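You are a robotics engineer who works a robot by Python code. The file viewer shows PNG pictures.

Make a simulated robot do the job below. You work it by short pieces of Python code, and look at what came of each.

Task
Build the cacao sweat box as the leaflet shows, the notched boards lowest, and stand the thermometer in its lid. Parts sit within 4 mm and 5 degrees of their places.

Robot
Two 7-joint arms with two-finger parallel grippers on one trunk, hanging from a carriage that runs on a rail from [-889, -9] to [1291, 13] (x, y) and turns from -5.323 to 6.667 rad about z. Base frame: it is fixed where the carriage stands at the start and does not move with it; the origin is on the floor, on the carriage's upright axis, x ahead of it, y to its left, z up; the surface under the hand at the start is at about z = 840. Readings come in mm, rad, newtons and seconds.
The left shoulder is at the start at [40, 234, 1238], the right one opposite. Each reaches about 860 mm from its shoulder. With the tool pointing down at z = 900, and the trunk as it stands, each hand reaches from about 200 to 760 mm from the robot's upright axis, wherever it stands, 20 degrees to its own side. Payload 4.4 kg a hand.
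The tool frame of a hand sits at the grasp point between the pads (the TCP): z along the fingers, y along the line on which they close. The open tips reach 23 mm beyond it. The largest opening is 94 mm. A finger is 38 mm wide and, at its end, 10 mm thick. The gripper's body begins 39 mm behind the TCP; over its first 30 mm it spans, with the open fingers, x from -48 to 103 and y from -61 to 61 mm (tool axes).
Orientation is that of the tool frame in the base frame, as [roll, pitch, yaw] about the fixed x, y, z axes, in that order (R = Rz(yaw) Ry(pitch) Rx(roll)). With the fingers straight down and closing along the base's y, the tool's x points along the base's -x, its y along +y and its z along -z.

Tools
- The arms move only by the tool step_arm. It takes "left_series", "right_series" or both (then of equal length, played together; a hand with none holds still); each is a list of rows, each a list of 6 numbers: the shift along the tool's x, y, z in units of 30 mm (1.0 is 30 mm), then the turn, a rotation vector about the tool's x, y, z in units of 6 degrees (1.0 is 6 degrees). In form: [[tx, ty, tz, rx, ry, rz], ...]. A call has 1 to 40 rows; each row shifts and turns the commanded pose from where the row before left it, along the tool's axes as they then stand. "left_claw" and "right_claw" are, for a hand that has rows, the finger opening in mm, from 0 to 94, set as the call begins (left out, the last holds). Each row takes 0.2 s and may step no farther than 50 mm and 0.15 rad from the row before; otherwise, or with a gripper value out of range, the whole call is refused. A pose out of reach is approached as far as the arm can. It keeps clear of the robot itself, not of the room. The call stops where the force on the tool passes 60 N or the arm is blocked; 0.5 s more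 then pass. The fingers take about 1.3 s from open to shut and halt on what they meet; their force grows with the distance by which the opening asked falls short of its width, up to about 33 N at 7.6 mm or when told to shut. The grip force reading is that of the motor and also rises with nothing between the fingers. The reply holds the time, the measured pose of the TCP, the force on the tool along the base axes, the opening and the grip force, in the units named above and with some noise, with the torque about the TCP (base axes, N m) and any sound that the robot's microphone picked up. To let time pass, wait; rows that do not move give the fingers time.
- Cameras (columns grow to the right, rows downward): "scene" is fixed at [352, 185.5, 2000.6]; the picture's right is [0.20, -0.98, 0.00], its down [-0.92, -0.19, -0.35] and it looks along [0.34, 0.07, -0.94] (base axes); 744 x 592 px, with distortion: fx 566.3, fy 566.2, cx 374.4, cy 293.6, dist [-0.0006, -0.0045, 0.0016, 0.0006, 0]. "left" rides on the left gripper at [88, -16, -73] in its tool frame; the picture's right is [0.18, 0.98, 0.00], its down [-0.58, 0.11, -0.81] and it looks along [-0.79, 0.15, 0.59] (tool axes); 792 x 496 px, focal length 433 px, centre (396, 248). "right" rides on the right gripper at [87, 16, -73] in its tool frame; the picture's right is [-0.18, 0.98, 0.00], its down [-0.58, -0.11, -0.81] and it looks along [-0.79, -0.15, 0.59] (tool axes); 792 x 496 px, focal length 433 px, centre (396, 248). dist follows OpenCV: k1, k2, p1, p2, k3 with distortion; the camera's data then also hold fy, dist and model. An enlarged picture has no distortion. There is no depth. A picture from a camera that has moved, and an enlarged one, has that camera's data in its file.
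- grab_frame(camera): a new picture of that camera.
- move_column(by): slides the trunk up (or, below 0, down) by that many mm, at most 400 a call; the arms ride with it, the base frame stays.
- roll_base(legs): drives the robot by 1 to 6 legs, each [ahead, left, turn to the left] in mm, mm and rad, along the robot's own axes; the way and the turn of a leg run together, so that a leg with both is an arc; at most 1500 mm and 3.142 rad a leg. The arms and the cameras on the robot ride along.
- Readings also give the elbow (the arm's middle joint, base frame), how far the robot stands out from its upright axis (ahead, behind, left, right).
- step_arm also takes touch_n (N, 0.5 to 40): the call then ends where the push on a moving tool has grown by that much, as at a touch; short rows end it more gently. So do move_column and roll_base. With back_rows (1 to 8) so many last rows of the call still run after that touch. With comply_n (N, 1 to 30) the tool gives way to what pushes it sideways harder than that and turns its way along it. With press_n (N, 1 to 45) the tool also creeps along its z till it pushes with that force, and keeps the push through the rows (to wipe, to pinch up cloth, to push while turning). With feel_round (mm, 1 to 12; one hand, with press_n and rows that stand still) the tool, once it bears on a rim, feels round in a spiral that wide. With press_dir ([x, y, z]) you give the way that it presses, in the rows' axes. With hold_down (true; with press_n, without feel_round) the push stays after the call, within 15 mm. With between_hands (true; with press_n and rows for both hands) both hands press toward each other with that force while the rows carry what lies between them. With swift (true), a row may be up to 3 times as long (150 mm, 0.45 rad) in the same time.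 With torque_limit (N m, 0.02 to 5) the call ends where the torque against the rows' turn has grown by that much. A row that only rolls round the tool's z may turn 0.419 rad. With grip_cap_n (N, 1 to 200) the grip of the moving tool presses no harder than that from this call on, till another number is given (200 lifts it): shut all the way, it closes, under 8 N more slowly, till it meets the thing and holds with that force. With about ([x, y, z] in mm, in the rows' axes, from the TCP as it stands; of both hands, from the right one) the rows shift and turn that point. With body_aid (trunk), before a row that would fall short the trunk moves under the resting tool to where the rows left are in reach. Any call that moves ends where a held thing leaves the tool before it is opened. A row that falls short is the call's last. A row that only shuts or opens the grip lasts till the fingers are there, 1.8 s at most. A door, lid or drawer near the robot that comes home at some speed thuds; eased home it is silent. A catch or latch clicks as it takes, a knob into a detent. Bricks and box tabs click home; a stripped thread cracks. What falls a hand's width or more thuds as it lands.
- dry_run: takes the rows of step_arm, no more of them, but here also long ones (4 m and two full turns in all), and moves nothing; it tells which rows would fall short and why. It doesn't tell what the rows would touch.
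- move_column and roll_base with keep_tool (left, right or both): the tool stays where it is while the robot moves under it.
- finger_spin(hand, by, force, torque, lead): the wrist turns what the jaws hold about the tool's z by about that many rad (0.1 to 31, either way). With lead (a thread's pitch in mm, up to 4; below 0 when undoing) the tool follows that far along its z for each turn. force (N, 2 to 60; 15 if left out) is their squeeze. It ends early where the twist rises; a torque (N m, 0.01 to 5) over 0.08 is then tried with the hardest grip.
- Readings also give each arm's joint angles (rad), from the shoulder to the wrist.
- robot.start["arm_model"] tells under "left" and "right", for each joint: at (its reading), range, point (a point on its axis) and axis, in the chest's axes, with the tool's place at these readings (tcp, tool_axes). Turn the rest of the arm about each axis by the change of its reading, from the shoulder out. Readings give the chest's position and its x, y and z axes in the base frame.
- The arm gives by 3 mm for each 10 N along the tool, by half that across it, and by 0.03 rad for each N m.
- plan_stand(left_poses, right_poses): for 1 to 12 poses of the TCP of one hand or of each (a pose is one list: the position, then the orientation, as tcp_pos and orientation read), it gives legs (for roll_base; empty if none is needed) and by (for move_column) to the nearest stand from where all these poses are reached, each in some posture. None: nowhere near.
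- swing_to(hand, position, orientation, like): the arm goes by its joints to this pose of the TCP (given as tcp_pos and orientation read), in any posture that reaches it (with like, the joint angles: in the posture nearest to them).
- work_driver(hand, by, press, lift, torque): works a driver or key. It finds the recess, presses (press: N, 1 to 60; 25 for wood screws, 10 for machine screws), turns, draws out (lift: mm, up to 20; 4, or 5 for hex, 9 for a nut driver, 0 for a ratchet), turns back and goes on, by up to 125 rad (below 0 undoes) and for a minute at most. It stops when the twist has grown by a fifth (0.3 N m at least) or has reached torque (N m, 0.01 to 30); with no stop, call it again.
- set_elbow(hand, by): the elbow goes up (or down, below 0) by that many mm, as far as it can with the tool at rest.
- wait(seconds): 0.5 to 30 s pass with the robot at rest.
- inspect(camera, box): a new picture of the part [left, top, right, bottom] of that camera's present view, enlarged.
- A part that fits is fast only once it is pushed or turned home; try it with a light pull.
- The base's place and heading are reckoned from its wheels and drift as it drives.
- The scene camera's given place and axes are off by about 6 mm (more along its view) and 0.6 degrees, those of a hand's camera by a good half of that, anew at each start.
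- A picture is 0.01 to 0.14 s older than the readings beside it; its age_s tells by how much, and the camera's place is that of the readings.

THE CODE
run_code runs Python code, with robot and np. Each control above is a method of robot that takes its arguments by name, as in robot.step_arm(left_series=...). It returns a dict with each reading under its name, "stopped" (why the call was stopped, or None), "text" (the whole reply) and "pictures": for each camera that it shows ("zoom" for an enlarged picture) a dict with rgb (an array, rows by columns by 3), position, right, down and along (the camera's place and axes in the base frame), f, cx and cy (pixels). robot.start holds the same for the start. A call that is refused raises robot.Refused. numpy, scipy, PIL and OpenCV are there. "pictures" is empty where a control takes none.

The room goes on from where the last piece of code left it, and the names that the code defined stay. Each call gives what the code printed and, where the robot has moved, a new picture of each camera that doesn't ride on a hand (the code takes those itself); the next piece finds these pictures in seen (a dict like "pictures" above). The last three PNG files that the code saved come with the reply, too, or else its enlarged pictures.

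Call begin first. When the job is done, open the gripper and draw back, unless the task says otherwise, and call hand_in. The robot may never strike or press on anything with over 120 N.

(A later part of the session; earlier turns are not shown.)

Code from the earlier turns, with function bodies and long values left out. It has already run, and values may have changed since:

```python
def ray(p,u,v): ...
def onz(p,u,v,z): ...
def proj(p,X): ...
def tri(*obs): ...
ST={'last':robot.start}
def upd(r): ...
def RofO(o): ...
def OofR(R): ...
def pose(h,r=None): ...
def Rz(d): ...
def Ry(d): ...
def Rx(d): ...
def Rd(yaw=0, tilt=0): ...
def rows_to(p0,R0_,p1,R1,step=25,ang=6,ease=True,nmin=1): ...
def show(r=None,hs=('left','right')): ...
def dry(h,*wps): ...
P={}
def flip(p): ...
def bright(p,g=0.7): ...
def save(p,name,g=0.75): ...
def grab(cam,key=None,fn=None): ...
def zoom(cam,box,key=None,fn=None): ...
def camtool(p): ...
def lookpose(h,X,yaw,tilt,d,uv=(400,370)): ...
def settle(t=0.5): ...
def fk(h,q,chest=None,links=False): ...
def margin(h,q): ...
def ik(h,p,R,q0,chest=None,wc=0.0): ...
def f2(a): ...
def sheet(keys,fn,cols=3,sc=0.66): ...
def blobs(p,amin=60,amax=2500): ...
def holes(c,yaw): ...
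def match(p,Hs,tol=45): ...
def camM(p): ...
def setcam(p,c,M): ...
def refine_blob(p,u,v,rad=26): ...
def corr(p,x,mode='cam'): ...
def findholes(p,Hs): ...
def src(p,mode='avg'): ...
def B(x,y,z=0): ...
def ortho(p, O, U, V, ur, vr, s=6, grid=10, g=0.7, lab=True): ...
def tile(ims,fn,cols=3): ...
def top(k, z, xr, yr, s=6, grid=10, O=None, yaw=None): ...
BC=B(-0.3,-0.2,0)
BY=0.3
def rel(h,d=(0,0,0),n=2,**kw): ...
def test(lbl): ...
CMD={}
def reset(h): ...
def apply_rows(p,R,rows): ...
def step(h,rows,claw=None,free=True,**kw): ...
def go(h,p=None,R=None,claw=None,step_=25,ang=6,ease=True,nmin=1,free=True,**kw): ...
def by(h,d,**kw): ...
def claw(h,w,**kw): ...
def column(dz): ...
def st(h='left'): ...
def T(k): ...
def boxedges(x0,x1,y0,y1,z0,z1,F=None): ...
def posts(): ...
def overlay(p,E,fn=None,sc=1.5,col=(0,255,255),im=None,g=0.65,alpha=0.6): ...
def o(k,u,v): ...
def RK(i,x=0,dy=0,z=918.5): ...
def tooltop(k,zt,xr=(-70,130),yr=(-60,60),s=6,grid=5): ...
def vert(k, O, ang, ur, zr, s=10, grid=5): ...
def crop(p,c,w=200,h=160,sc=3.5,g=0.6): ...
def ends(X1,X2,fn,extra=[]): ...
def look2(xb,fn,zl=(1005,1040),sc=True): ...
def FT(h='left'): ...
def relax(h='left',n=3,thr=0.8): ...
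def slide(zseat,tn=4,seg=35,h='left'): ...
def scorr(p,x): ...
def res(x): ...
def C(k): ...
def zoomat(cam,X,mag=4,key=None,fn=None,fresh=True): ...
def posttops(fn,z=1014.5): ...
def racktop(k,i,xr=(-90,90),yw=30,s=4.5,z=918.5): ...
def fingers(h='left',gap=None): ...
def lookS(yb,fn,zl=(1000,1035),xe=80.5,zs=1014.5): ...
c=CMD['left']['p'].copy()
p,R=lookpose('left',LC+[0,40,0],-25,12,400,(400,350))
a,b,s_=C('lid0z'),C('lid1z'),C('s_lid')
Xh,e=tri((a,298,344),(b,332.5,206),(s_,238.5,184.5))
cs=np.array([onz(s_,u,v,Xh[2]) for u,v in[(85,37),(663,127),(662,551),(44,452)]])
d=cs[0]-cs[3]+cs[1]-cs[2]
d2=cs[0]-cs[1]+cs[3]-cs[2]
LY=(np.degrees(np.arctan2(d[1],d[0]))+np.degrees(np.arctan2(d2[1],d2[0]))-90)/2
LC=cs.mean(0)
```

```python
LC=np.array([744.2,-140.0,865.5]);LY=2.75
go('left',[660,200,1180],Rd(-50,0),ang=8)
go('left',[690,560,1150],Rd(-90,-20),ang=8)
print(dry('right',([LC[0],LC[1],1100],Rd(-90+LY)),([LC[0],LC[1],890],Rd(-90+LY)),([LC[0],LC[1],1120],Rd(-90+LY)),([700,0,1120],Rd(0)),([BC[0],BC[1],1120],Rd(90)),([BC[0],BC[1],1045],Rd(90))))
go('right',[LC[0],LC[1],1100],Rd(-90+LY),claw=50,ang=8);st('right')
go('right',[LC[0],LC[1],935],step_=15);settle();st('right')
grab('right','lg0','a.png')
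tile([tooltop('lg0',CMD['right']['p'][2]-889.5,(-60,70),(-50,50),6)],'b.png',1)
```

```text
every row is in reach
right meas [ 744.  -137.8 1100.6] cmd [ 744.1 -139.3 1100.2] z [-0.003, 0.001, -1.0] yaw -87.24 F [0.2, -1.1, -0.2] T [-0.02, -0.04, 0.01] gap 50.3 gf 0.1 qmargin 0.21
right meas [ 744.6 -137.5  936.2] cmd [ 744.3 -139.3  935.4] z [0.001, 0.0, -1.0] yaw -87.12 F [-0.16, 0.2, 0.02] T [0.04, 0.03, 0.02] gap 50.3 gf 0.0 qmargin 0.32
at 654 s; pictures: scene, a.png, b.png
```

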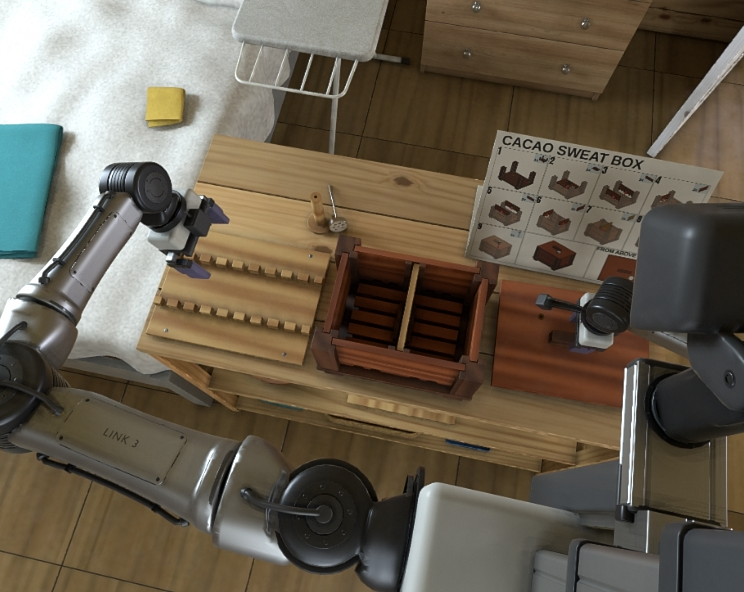

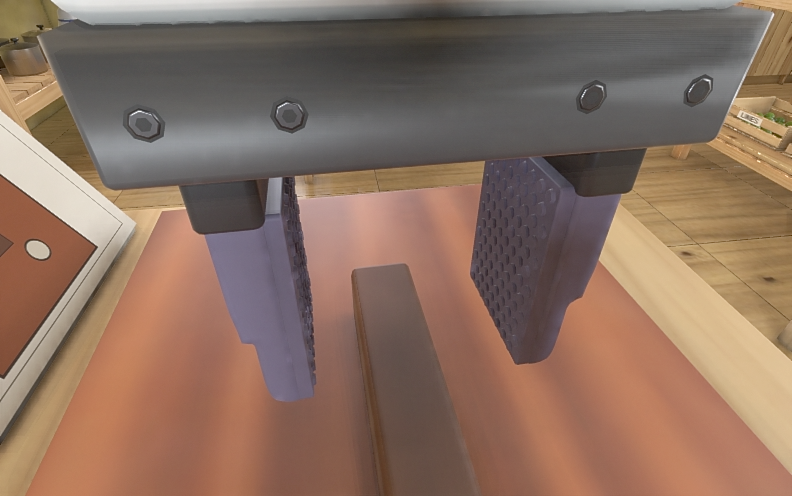

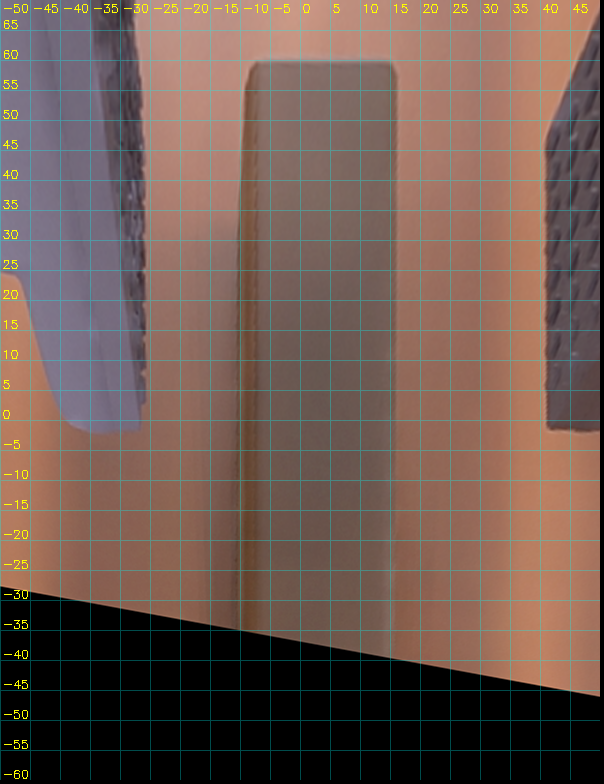

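```python
go('right',[LC[0],LC[1],891],step_=4,ease=False,touch_n=3);settle();st('right')
claw('right',30);claw('right',0);settle(1);st('right')
c=CMD['right']['p'].copy()
go('right',[c[0],c[1],921],step_=5);settle(1);st('right')
grab('right','lg1','a.png')
zoomat('scene',LC+[0,0,30],3.2,'lidup','b.png')
```

```text
right meas [ 744.9 -139.5  890. ] cmd [ 744.4 -139.9  890.8] z [0.001, 0.0, -1.0] yaw -87.12 F [0.09, -0.02, -0.19] T [0.01, -0.01, -0.03] gap 50.3 gf 0.0 qmargin 0.36
right meas [ 744.5 -139.6  889.9] cmd [ 744.4 -139.9  890.8] z [-0.002, 0.002, -1.0] yaw -87.30 F [-1.17, -0.32, 0.08] T [-0.03, 0.02, -0.12] gap 23.7 gf 32.9 qmargin 0.35
right meas [ 744.7 -139.6  919.2] cmd [ 744.5 -139.9  920.7] z [-0.001, 0.003, -1.0] yaw -87.12 F [-0.27, -0.21, -7.17] T [0.0, 0.03, 0.01] gap 23.7 gf 33.1 qmargin 0.34
at 665 s; pictures: scene, a.png, b.png
```

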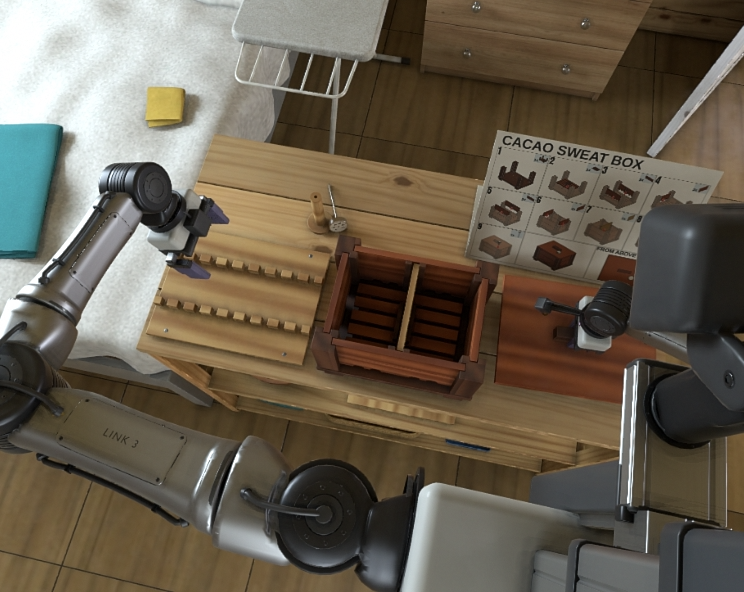

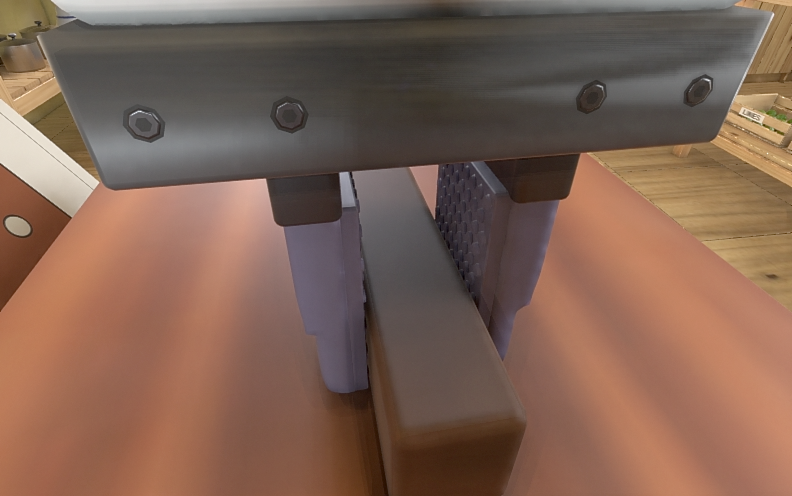

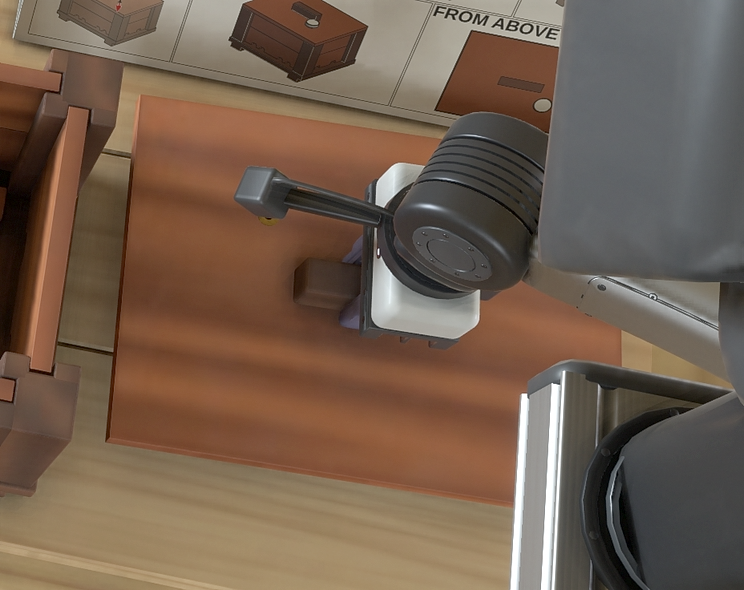

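```python
c=CMD['right']['p'].copy()
go('right',[c[0]-15,c[1]-5,1120],step_=15);st('right')
go('right',[695,-60,1120],Rd(0),step_=15,ang=5);st('right')
go('right',[695,30,1120],Rd(90.55),step_=15,ang=5);settle();st('right')
print(dry('left',([700,520,1040],Rd(-90,-42))))
go('left',[700,520,1040],Rd(-90,-42));settle();st()
grab('left','und','a.png');zoomat('left',[695,100,1080],2.2,'undz','b.png')
```

```text
right meas [ 727.7 -143.1 1119.5] cmd [ 729.1 -144.5 1119.9] z [-0.002, 0.001, -1.0] yaw -87.12 F [0.2, 0.2, -7.1] T [0.03, -0.01, 0.02] gap 23.7 gf 33.5 qmargin 0.18
right meas [ 694.1  -61.3 1119.8] cmd [ 694.8  -60.2 1120. ] z [0.002, 0.006, -1.0] yaw -0.03 F [0.0, 0.1, -7.9] T [0.01, -0.01, 0.02] gap 23.7 gf 32.8 qmargin 0.43
right meas [ 694.4   28.4 1119.6] cmd [ 695.    29.7 1120. ] z [-0.003, 0.003, -1.0] yaw 90.16 F [0.1, 0.07, -7.23] T [-0.01, 0.03, -0.05] gap 23.7 gf 32.9 qmargin 0.51
every row is in reach
left meas [ 699.7  518.8 1040.3] cmd [ 700.   519.7 1040. ] z [-0.001, -0.666, -0.746] yaw -90.05 F [-0.47, -0.17, 0.31] T [-0.03, -0.01, 0.0] gap 94.1 gf 0.0 qmargin 0.43
at 681 s; pictures: scene, a.png, b.png
```

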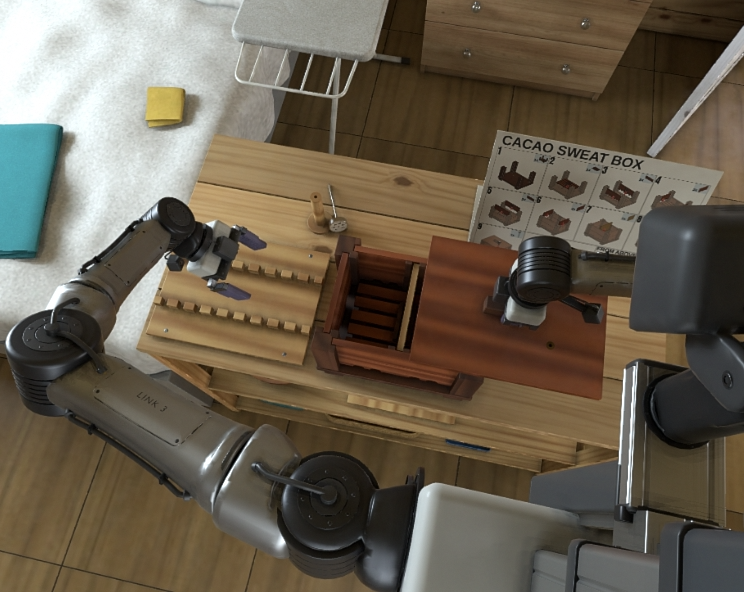

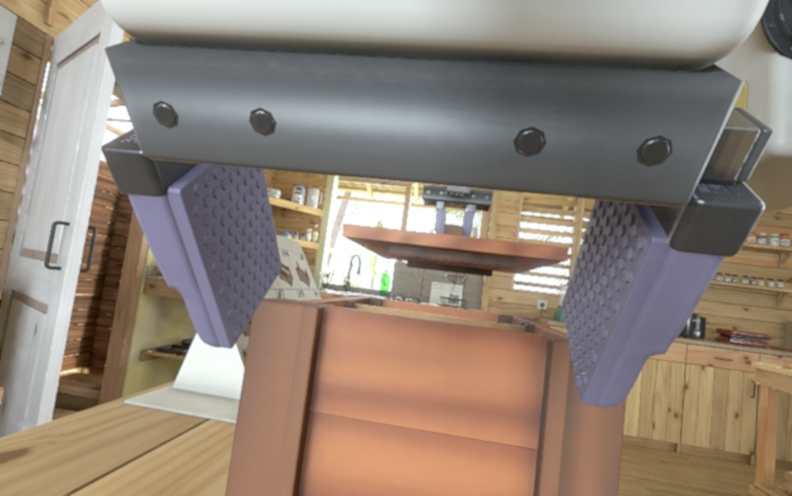

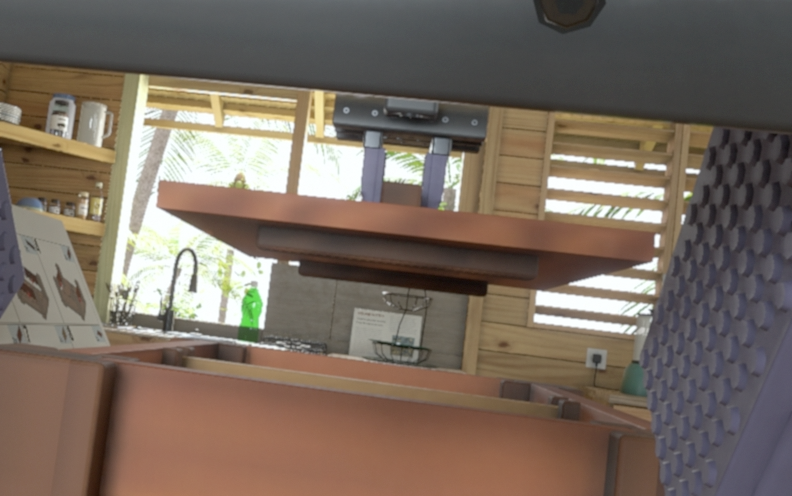

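```python
t=B(0,-0.8)
go('right',[t[0],t[1],1120],Rd(90.55),step_=15)
go('right',[t[0],t[1],1073],step_=6,touch_n=5);settle();st('right')
grab('left','und','a.png')
def lidcheck(fn,zl):
    grab('scene');ims=[]
    for sx,sy in[(1,1),(1,-1),(-1,1),(-1,-1)]:
        zoomat('scene',B(sx*116,sy*156,150),6,'tmp',fresh=False);ims.append(top('tmp',zl,(-20,20),(-20,20),9,2,B(sx*116,sy*156-1.0)))
    grab('left')
    for sx in(1,-1):
        zoomat('left',B(sx*100,155,150),6,'tmp',fresh=False);ims.append(vert('tmp',B(sx*100,155),-90+BY,(-35,35),(1000,1055),6,5))
    tile(ims,fn,2)
lidcheck('b.png',pose('right')[0][2]-24.5)
```

```text
right meas [ 699.9  205.5 1074.6] cmd [ 698.9  206.1 1073.2] z [-0.004, 0.001, -1.0] yaw 90.79 F [0.12, -0.11, -6.98] T [-0.02, 0.03, -0.01] gap 23.7 gf 33.0 qmargin 0.18
at 688 s; pictures: scene, a.png, b.png
```

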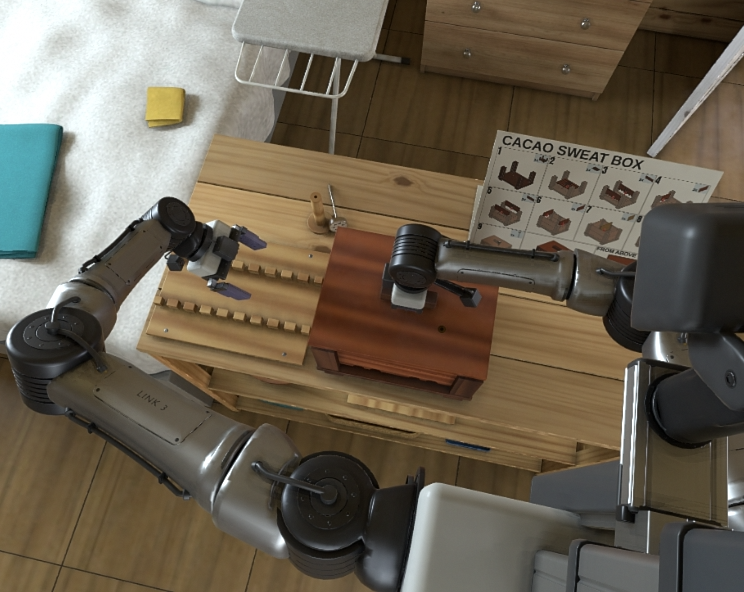

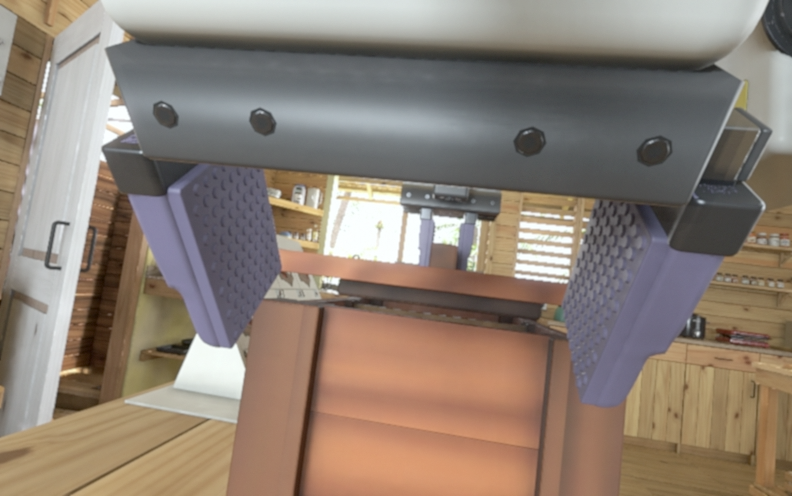

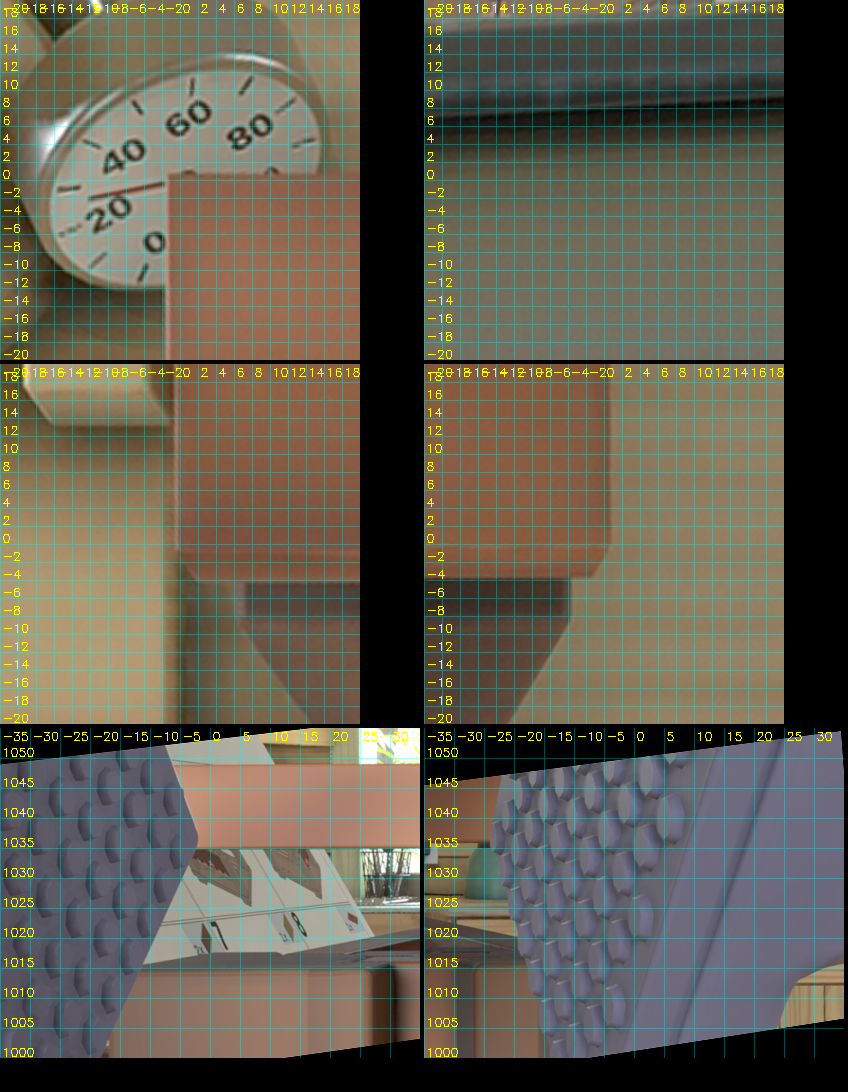

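```python
c=CMD['right']['p'].copy()
r=go('right',[c[0],c[1],1046],step_=1.5,ease=False,touch_n=7,free=False);settle(1);st('right')
go('left',[690,640,1050],Rd(-90,-42));settle()
grab('left','und');zoomat('left',B(0,155,140),2.2,'tmp','a.png',fresh=False)
```

```text
STOP: stopped in row 17 (right hand): the force on the tool changed by as much as was asked; the commanded pose now lies on the row's line, as far along as the tool got
right meas [ 698.5  206.6 1054.5] cmd [ 698.5  206.6 1054.5] z [-0.002, -0.001, -1.0] yaw 90.79 F [-0.19, -0.15, -5.77] T [-0.09, -0.05, 0.03] gap 23.7 gf 32.9 qmargin 0.17
at 695 s; pictures: scene, a.png
```

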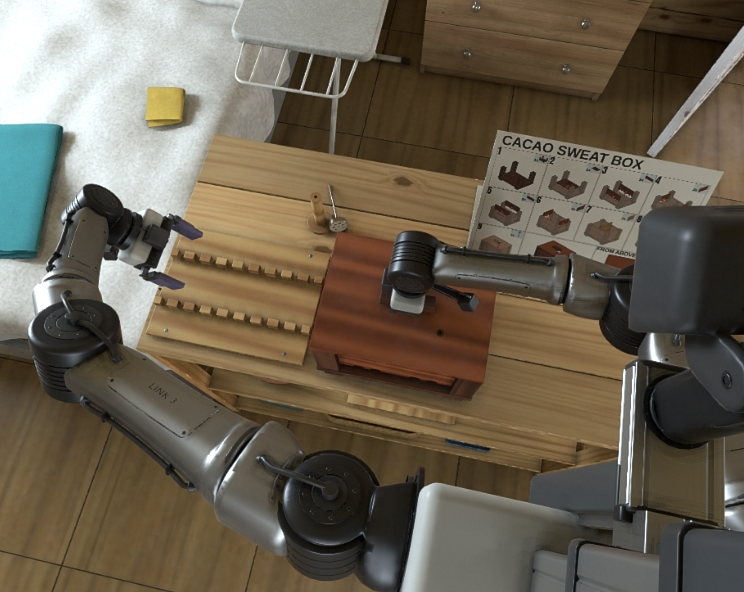

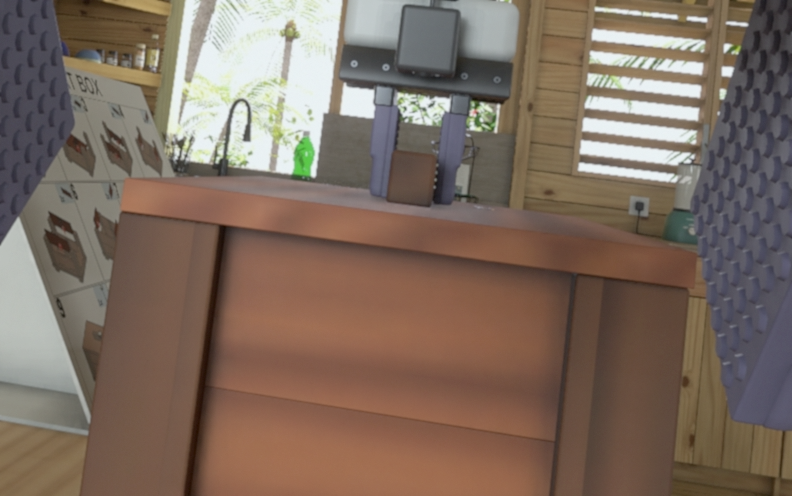

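```python
by('right',[0.3,0,-1.6],free=False);settle();st('right')
claw('right',50);st('right')
c=CMD['right']['p'].copy()
go('right',[c[0],c[1],1085],step_=6);go('right',[c[0],c[1],1150])
go('right',[680,-200,1150],Rd(90,-15),claw=94);settle()
lidcheck('b.png',1029.8)
TC=np.array([955,410,860.])
p,R=lookpose('left',TC,-10,15,300,(400,350));print(p)
```

```text
right meas [ 700.4  207.2 1054.5] cmd [ 698.8  206.6 1052.9] z [-0.002, 0.001, -1.0] yaw 90.79 F [-0.96, -0.13, -2.58] T [0.0, -0.37, -0.01] gap 23.7 gf 33.1 qmargin 0.17
right meas [ 700.2  206.8 1054.4] cmd [ 698.8  206.6 1052.9] z [-0.002, 0.001, -1.0] yaw 90.79 F [0.23, 0.38, -0.05] T [0.02, 0.02, 0.0] gap 49.9 gf 0.0 qmargin 0.17
[ 893.   402.1 1037.8]
at 707 s; pictures: scene, b.png
```

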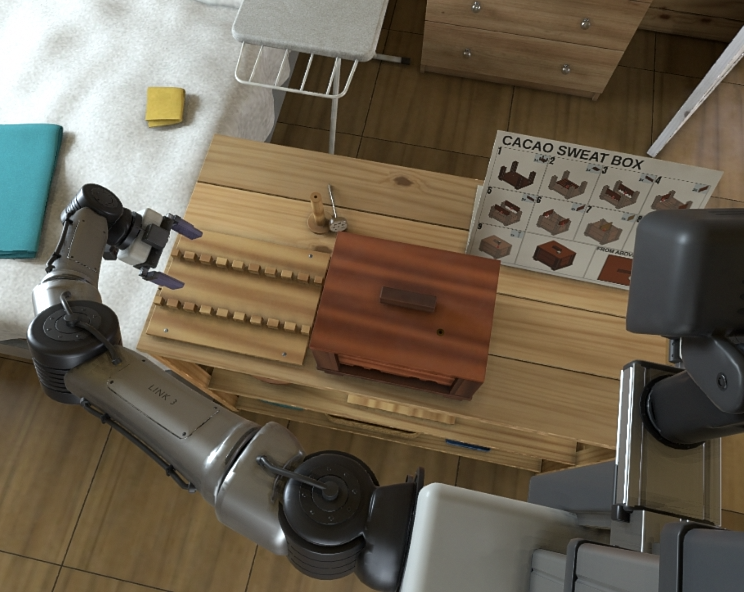

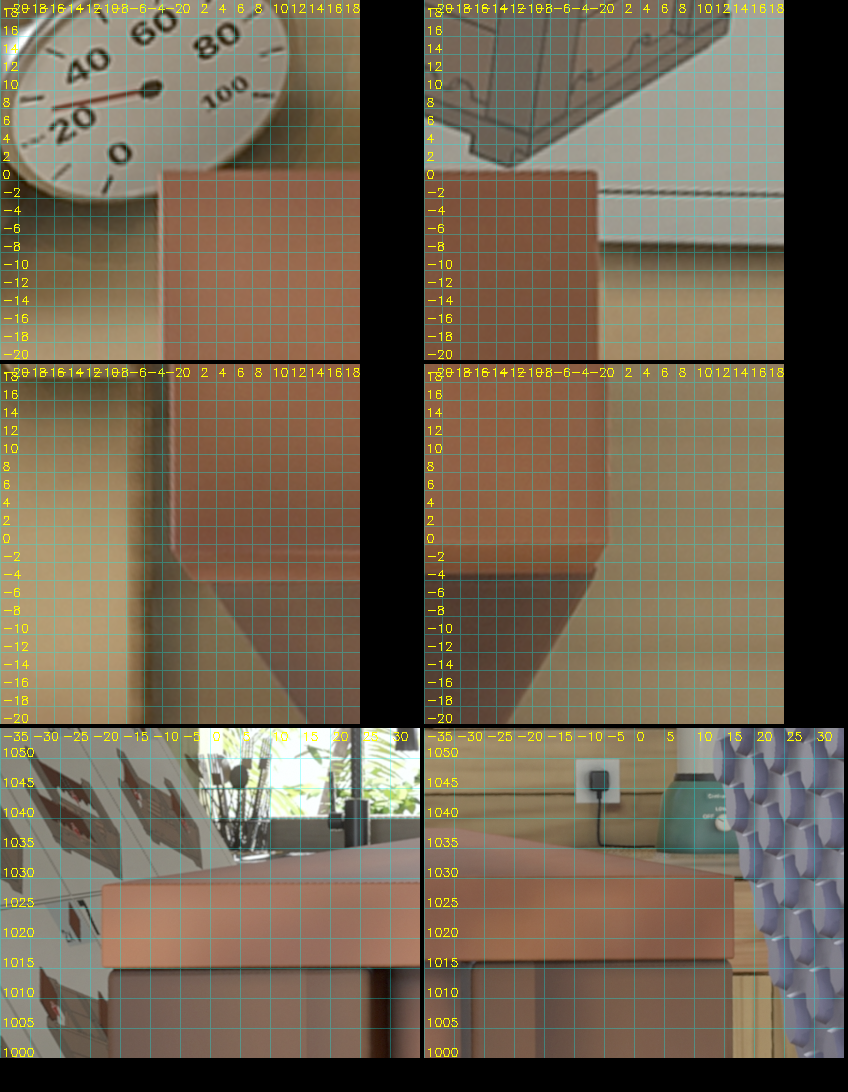

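```python
go('left',[700,600,1130],Rd(-45,0),ang=8)
column(-40)
keys=[]
for name,yaw,tilt,d in [('th0',-65,10,300),('th1',10,22,290)]:
    p,R=lookpose('left',TC,yaw,tilt,d,(400,350));p[2]=max(p[2],1030 if yaw<0 else 1075)
    print(name,p,dry('left',(p,R)))
    go('left',[p[0],p[1],max(p[2],1075)],R,ang=8);go('left',p,R);settle();st()
    grab('left',name);zoomat('left',TC+[10,15,10],2.4,name+'z',fresh=False);keys+=[name,name+'z']
sheet(keys,'a.png',2,1)
```

```text
th0 [ 906.5  470.1 1031.9] every row is in reach
left meas [ 907.7  469.5 1033. ] cmd [ 906.9  469.9 1032.3] z [-0.075, 0.159, -0.984] yaw -65.00 F [0.22, 0.1, -0.1] T [0.0, 0.0, -0.01] gap 94.1 gf 0.1 qmargin 0.63
th1 [ 924.   386.8 1075. ] every row is in reach
left meas [ 924.8  386.3 1075.1] cmd [ 924.2  386.7 1075. ] z [-0.372, -0.067, -0.926] yaw 9.98 F [-0.2, -0.02, 0.12] T [0.01, 0.02, -0.01] gap 94.1 gf 0.0 qmargin 0.25
at 719 s; pictures: scene, a.png
```

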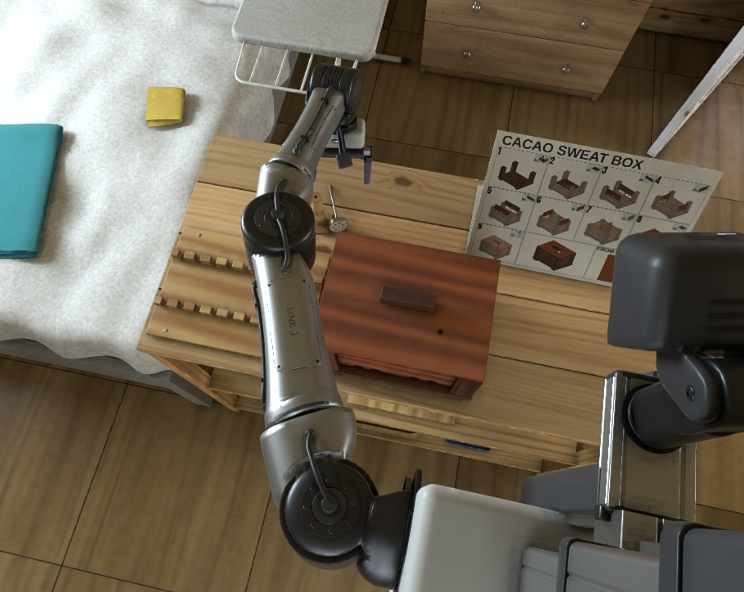

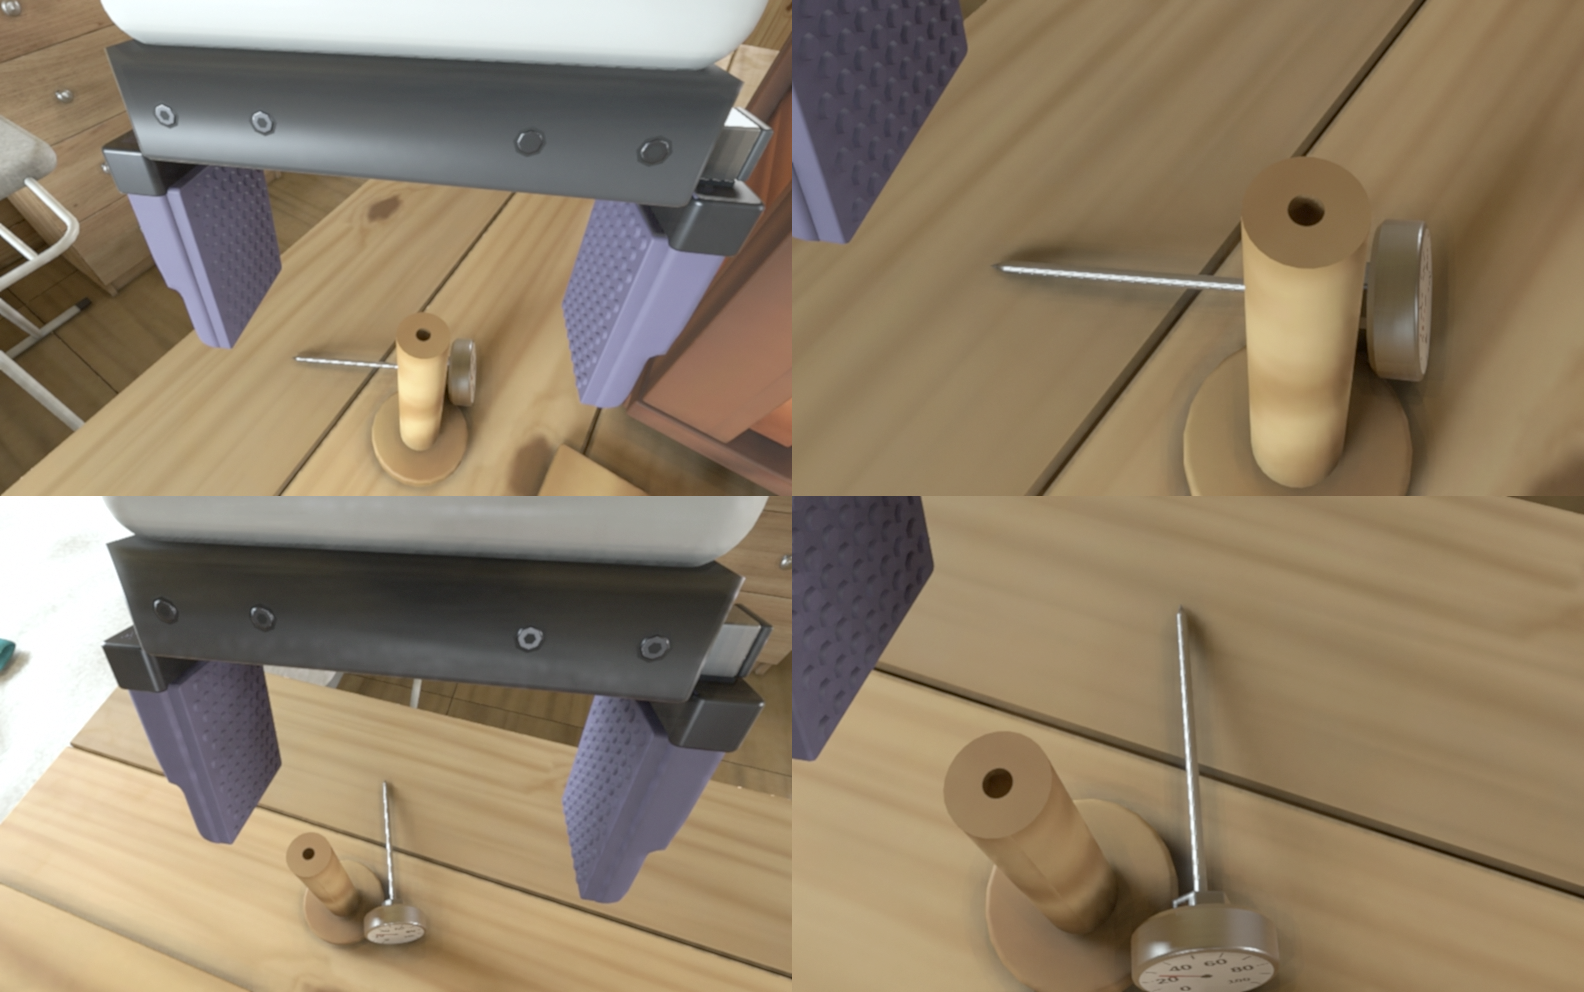

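```python
a,b,s_=C('th0z'),C('th1z'),C('s_therm')
tip,e=tri((a,202,266),(b,390,110),(s_,236,50));print('tip',tip,e,tri((a,202,266),(b,390,110)))
dc,e=tri((b,417,480),(s_,300,304));print('dial',dc,e)
hd,e=tri((a,514,210),(b,205,287),(s_,155,130));print('holder top',hd,e)
def plane_of(p,q1,q2):
    o,d1=ray(p,*q1);o,d2=ray(p,*q2);n=np.cross(d1,d2);return o,n/np.linalg.norm(n)
o1,n1=plane_of(a,(220,268),(450,287));o2,n2=plane_of(b,(391,125),(408,392))
ax=np.cross(n1,n2);ax/=np.linalg.norm(ax);ax*=np.sign(ax[0]);print(np.round(ax,4).tolist(),np.degrees(np.arctan2(ax[1],ax[0])),np.degrees(np.arcsin(ax[2])))
tip=np.linalg.solve(np.array([n1,n2,ax]),[n1@o1,n2@o2,ax@tip]);print(tip)
TY=np.degrees(np.arctan2(ax[1],ax[0]));lat=Rz(TY)[:,1];up=np.cross(ax,lat)
print('holder rel',(hd-tip)@Rz(TY))
tile([ortho(b,tip,ax,lat,(-135,10),(-30,70),7,10),ortho(a,tip,ax,lat,(-135,10),(-30,30),7,10)],'a.png',1)
```

```text
tip [1022.3  451.   841.2] [0.8, 0.6, 1.4] (array([1021.6,  451.3,  841.1]), [0.2, 0.2])
dial [905.7 395.7 866.9] [1.2, 1.2]
holder top [916.7 443.9 958.6] [0.5, 0.3, 0.8]
[0.8969, 0.4103, -0.1649] 24.584103536811785 -9.491396130632973
[1022.   451.5  840.5]
holder rel [-98.9  36.9 118.1]
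at 719 s; pictures: a.png
```

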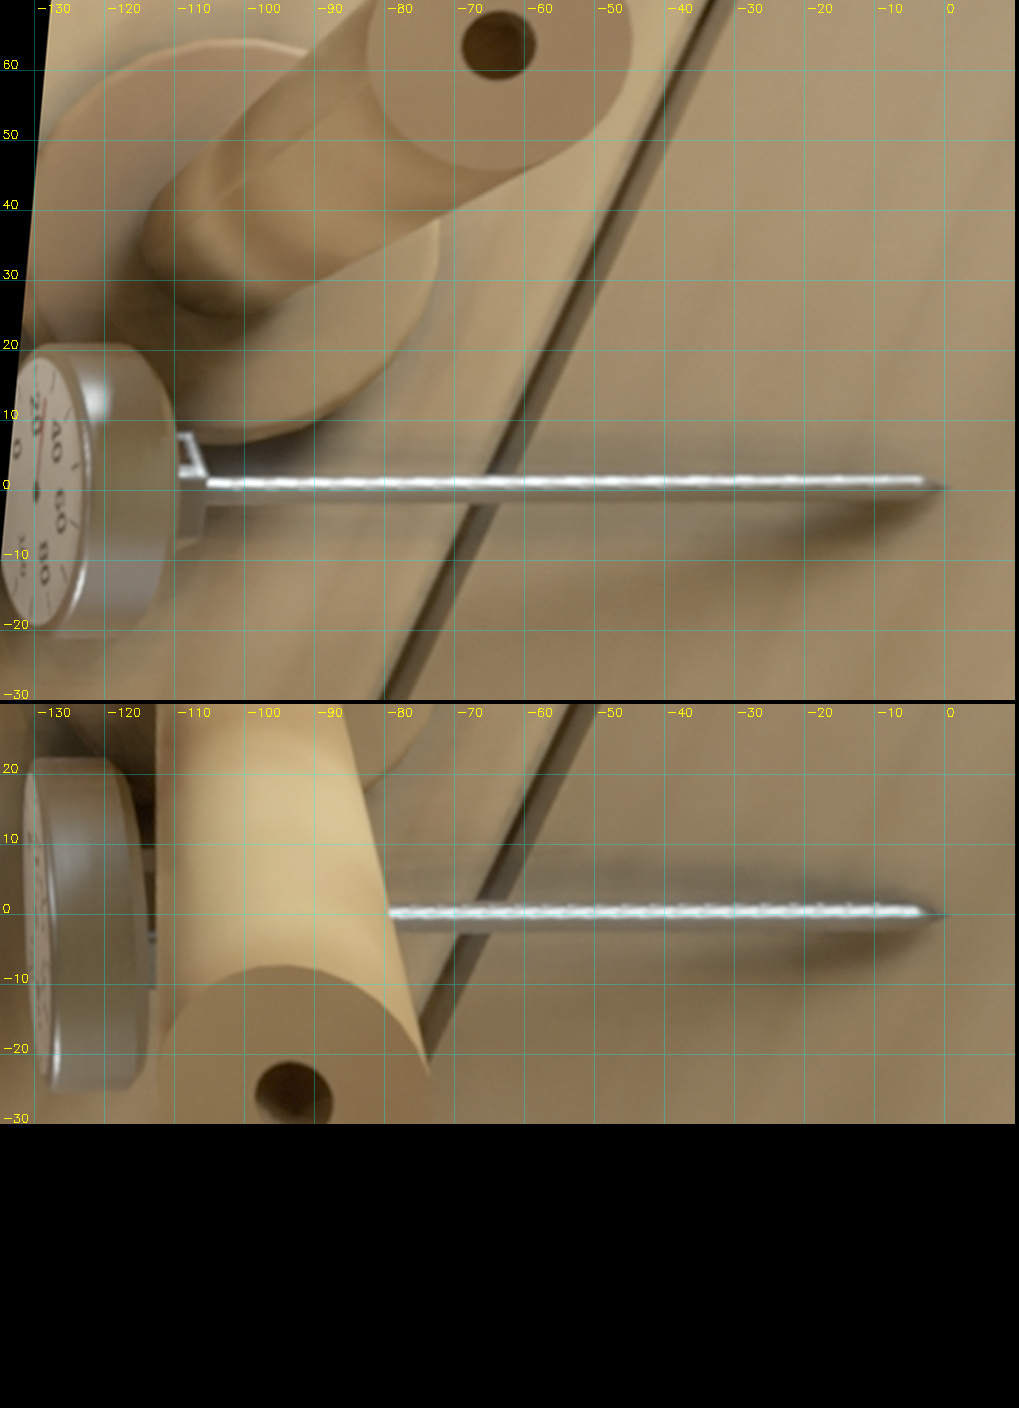

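```python
Rg=Rd(TY,9.5);sg=54
Gp=tip+[0,0,0.7]-ax*sg-Rg[:,2]*17.2;print('grip',Gp,np.round(Rg[:,0],3).tolist())
sh=np.array([120,0,0.])
ql=np.array(ST['last']['left_joint angles']);qr=np.array(ST['last']['right_joint angles'])
for ch in (1260,1330):
    q=ql
    for name,p,R in [('pre',Gp+[0,0,130],Rg),('grip',Gp,Rg),('up',Gp+[0,0,230],Rg),('mid',[860,330,1140],Rd(60,45)),('ho',[760,185,1135],Rd(100,90))]:
        q,e=ik('left',np.array(p)-sh,R,q,ch,wc=3);print(ch,name,round(margin('left',q).min(),2),round(e,1),f2(q),np.round(fk('left',q,ch,True)[3]+sh))
    q=qr
    for name,p,R in [('R above',[763,168,1260],Rd(90)),('R ho',[763,168,1218],Rd(90)),('R hole',[655,139,1175],Rd(90)),('R done',[655,139,1065],Rd(90))]:
        q,e=ik('right',np.array(p)-sh,R,q,ch,wc=3);print(ch,name,round(margin('right',q).min(),2),round(e,1),f2(q),np.round(fk('right',q,ch,True)[3]+sh))
print(ST['last']['chest position'])
```

```text
grip [976.1 430.5 867.1] [-0.897, -0.41, 0.165]
1260 pre 0.53 0.0 [1.45, 0.94, -1.67, 1.28, 1.67, -1.48, 0.76] [ 691.  521. 1226.]
1260 grip 0.66 0.0 [1.14, 0.82, -1.5, 1.07, 1.53, -1.34, 0.66] [ 699.  491. 1145.]
1260 up 0.42 0.0 [1.7, 0.96, -1.8, 1.33, 1.79, -1.59, 0.78] [ 686.  526. 1285.]
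1260 mid 0.42 0.0 [1.44, 1.16, -1.42, 1.71, 2.31, -1.59, 1.61] [ 622.  569. 1242.]
1260 ho 0.16 0.0 [0.02, 0.84, -0.1, 2.36, 2.08, -0.82, 2.21] [ 483.  515. 1010.]
1260 R above 0.29 0.0 [2.07, -0.11, -1.59, 1.6, 2.06, -1.49, 0.12] [ 773. -159. 1435.]
1260 R ho 0.29 0.0 [1.99, -0.11, -1.62, 1.65, 1.98, -1.45, 0.16] [ 786. -157. 1407.]
1260 R hole 0.28 0.0 [1.97, -0.12, -1.6, 2.01, 1.9, -1.34, 0.52] [ 788. -153. 1401.]
1260 R done 0.25 0.0 [1.65, -0.16, -1.72, 2.03, 1.57, -1.4, 0.61] [ 813. -142. 1283.]
1330 pre 0.6 0.0 [1.27, 0.89, -1.58, 1.19, 1.6, -1.4, 0.72] [ 695.  509. 1253.]
1330 grip 0.73 0.0 [1.0, 0.7, -1.39, 0.85, 1.46, -1.28, 0.55] [ 706.  456. 1169.]
1330 up 0.5 0.0 [1.52, 0.95, -1.71, 1.31, 1.71, -1.51, 0.77] [ 689.  524. 1314.]
1330 mid 0.48 0.0 [1.25, 1.14, -1.36, 1.69, 2.22, -1.52, 1.53] [ 621.  566. 1279.]
1330 ho 0.27 0.0 [-0.11, 0.63, -0.04, 2.25, 1.98, -1.02, 2.07] [ 445.  457. 1025.]
1330 R above 0.28 0.0 [1.93, -0.12, -1.64, 1.67, 1.92, -1.43, 0.19] [ 794. -156. 1457.]
1330 R ho 0.28 0.0 [1.84, -0.12, -1.67, 1.7, 1.82, -1.41, 0.22] [ 804. -153. 1423.]
1330 R hole 0.25 0.0 [1.77, -0.15, -1.67, 2.03, 1.69, -1.36, 0.59] [ 807. -143. 1400.]
1330 R done 0.26 0.0 [1.43, -0.15, -1.78, 1.99, 1.36, -1.46, 0.59] [ 810. -146. 1270.]
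[287.9, 2.7, 1340.9]
at 719 s; pictures: none, as the robot has not moved
```

```python
go('left',[830,400,1130],Rd(TY,15))
go('right',[640,-220,1170],Rd(90,-10))
r=upd(robot.roll_base(legs=[[120,0,0]]));reset('left');reset('right');print(r['stopped'],r['robot x, y, heading'],r['chest position'])
p=Gp+[0,0,100]
print(dry('left',(p,Rg),(Gp,Rg)))
go('left',Gp+[0,0,170],Rg,claw=30);settle();st()
grab('left','tg0','a.png');zoomat('left',tip-ax*60,2.5,'tg0z',fresh=False)
tile([ortho(C('tg0z'),tip,ax,lat,(-135,10),(-30,50),7,10)],'b.png',1)
```

```text
None [408.4, 2.9, 0.006] [408.6, 2.3, 1338.5]
every row is in reach
left meas [ 976.7  432.5 1037.1] cmd [ 976.4  431.5 1037. ] z [-0.151, -0.066, -0.986] yaw 24.47 F [-0.14, 0.47, -0.05] T [-0.04, -0.01, 0.03] gap 29.9 gf 0.0 qmargin 0.54
at 727 s; pictures: scene, a.png, b.png
```

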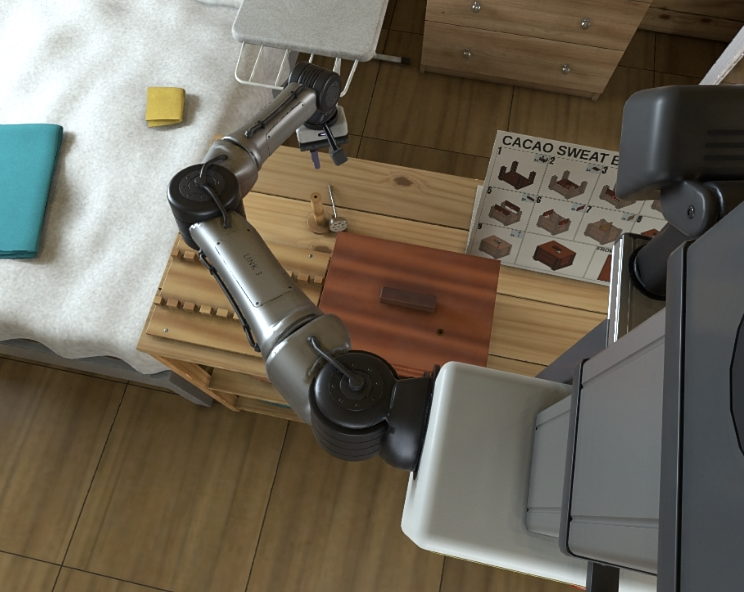

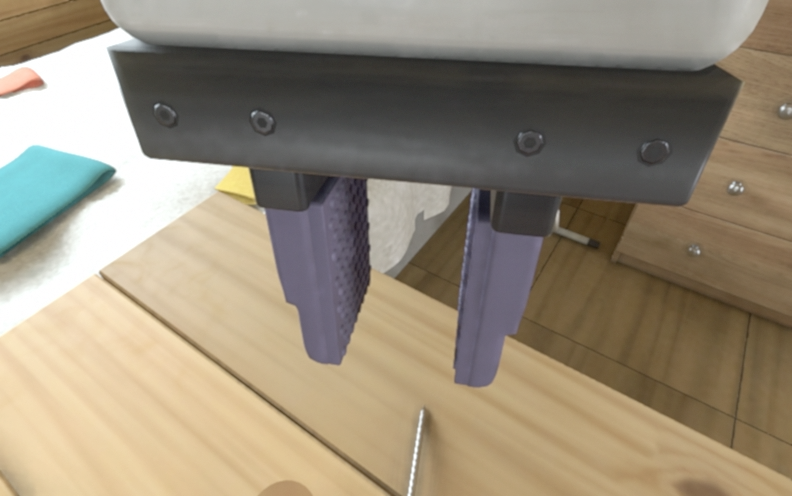

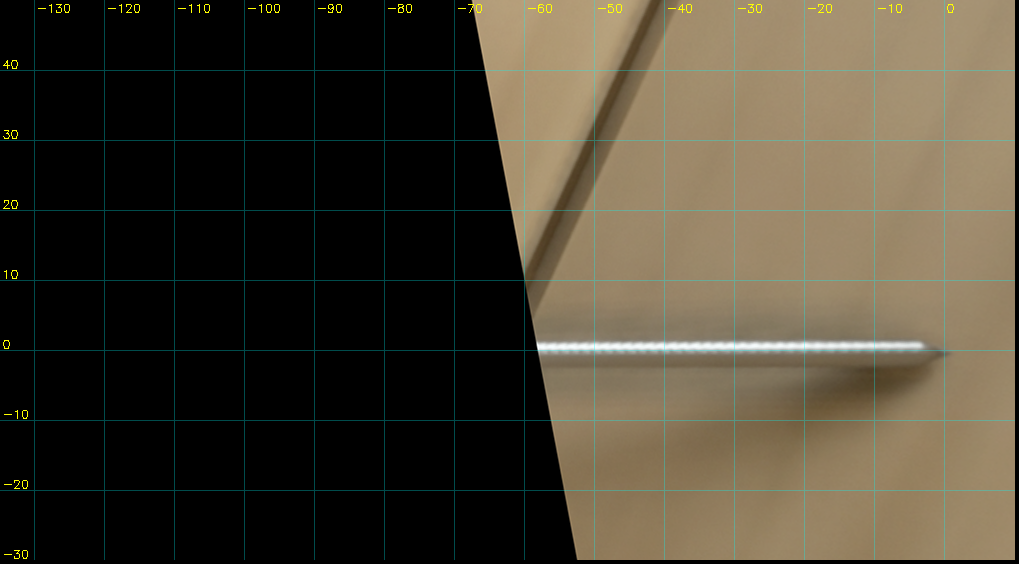

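```python
Gp=Gp-0.4*lat
go('left',Gp+[0,0,110],Rg,claw=14)
r=go('left',Gp+[0,0,25],Rg,step_=6,touch_n=3);settle();st()
grab('left','tg1','a.png')
tl,Rl=pose('left');zt_=(Rl.T@(tip-ax*sg-tl));print(zt_)
tile([tooltop('tg1',zt_[2],(-50,70),(-40,40),6)],'b.png',1)
zoomat('scene',tip-ax*70+[0,0,40],5,None,'c.png')
```

```text
left meas [977.1 431.8 893.7] cmd [976.5 430.6 892.5] z [-0.151, -0.066, -0.986] yaw 24.47 F [-0.13, -0.21, 0.01] T [0.01, 0.02, -0.02] gap 13.8 gf 0.1 qmargin 0.77
[-3.1 -0.9 44.3]
at 734 s; pictures: scene, a.png, b.png, c.png
```

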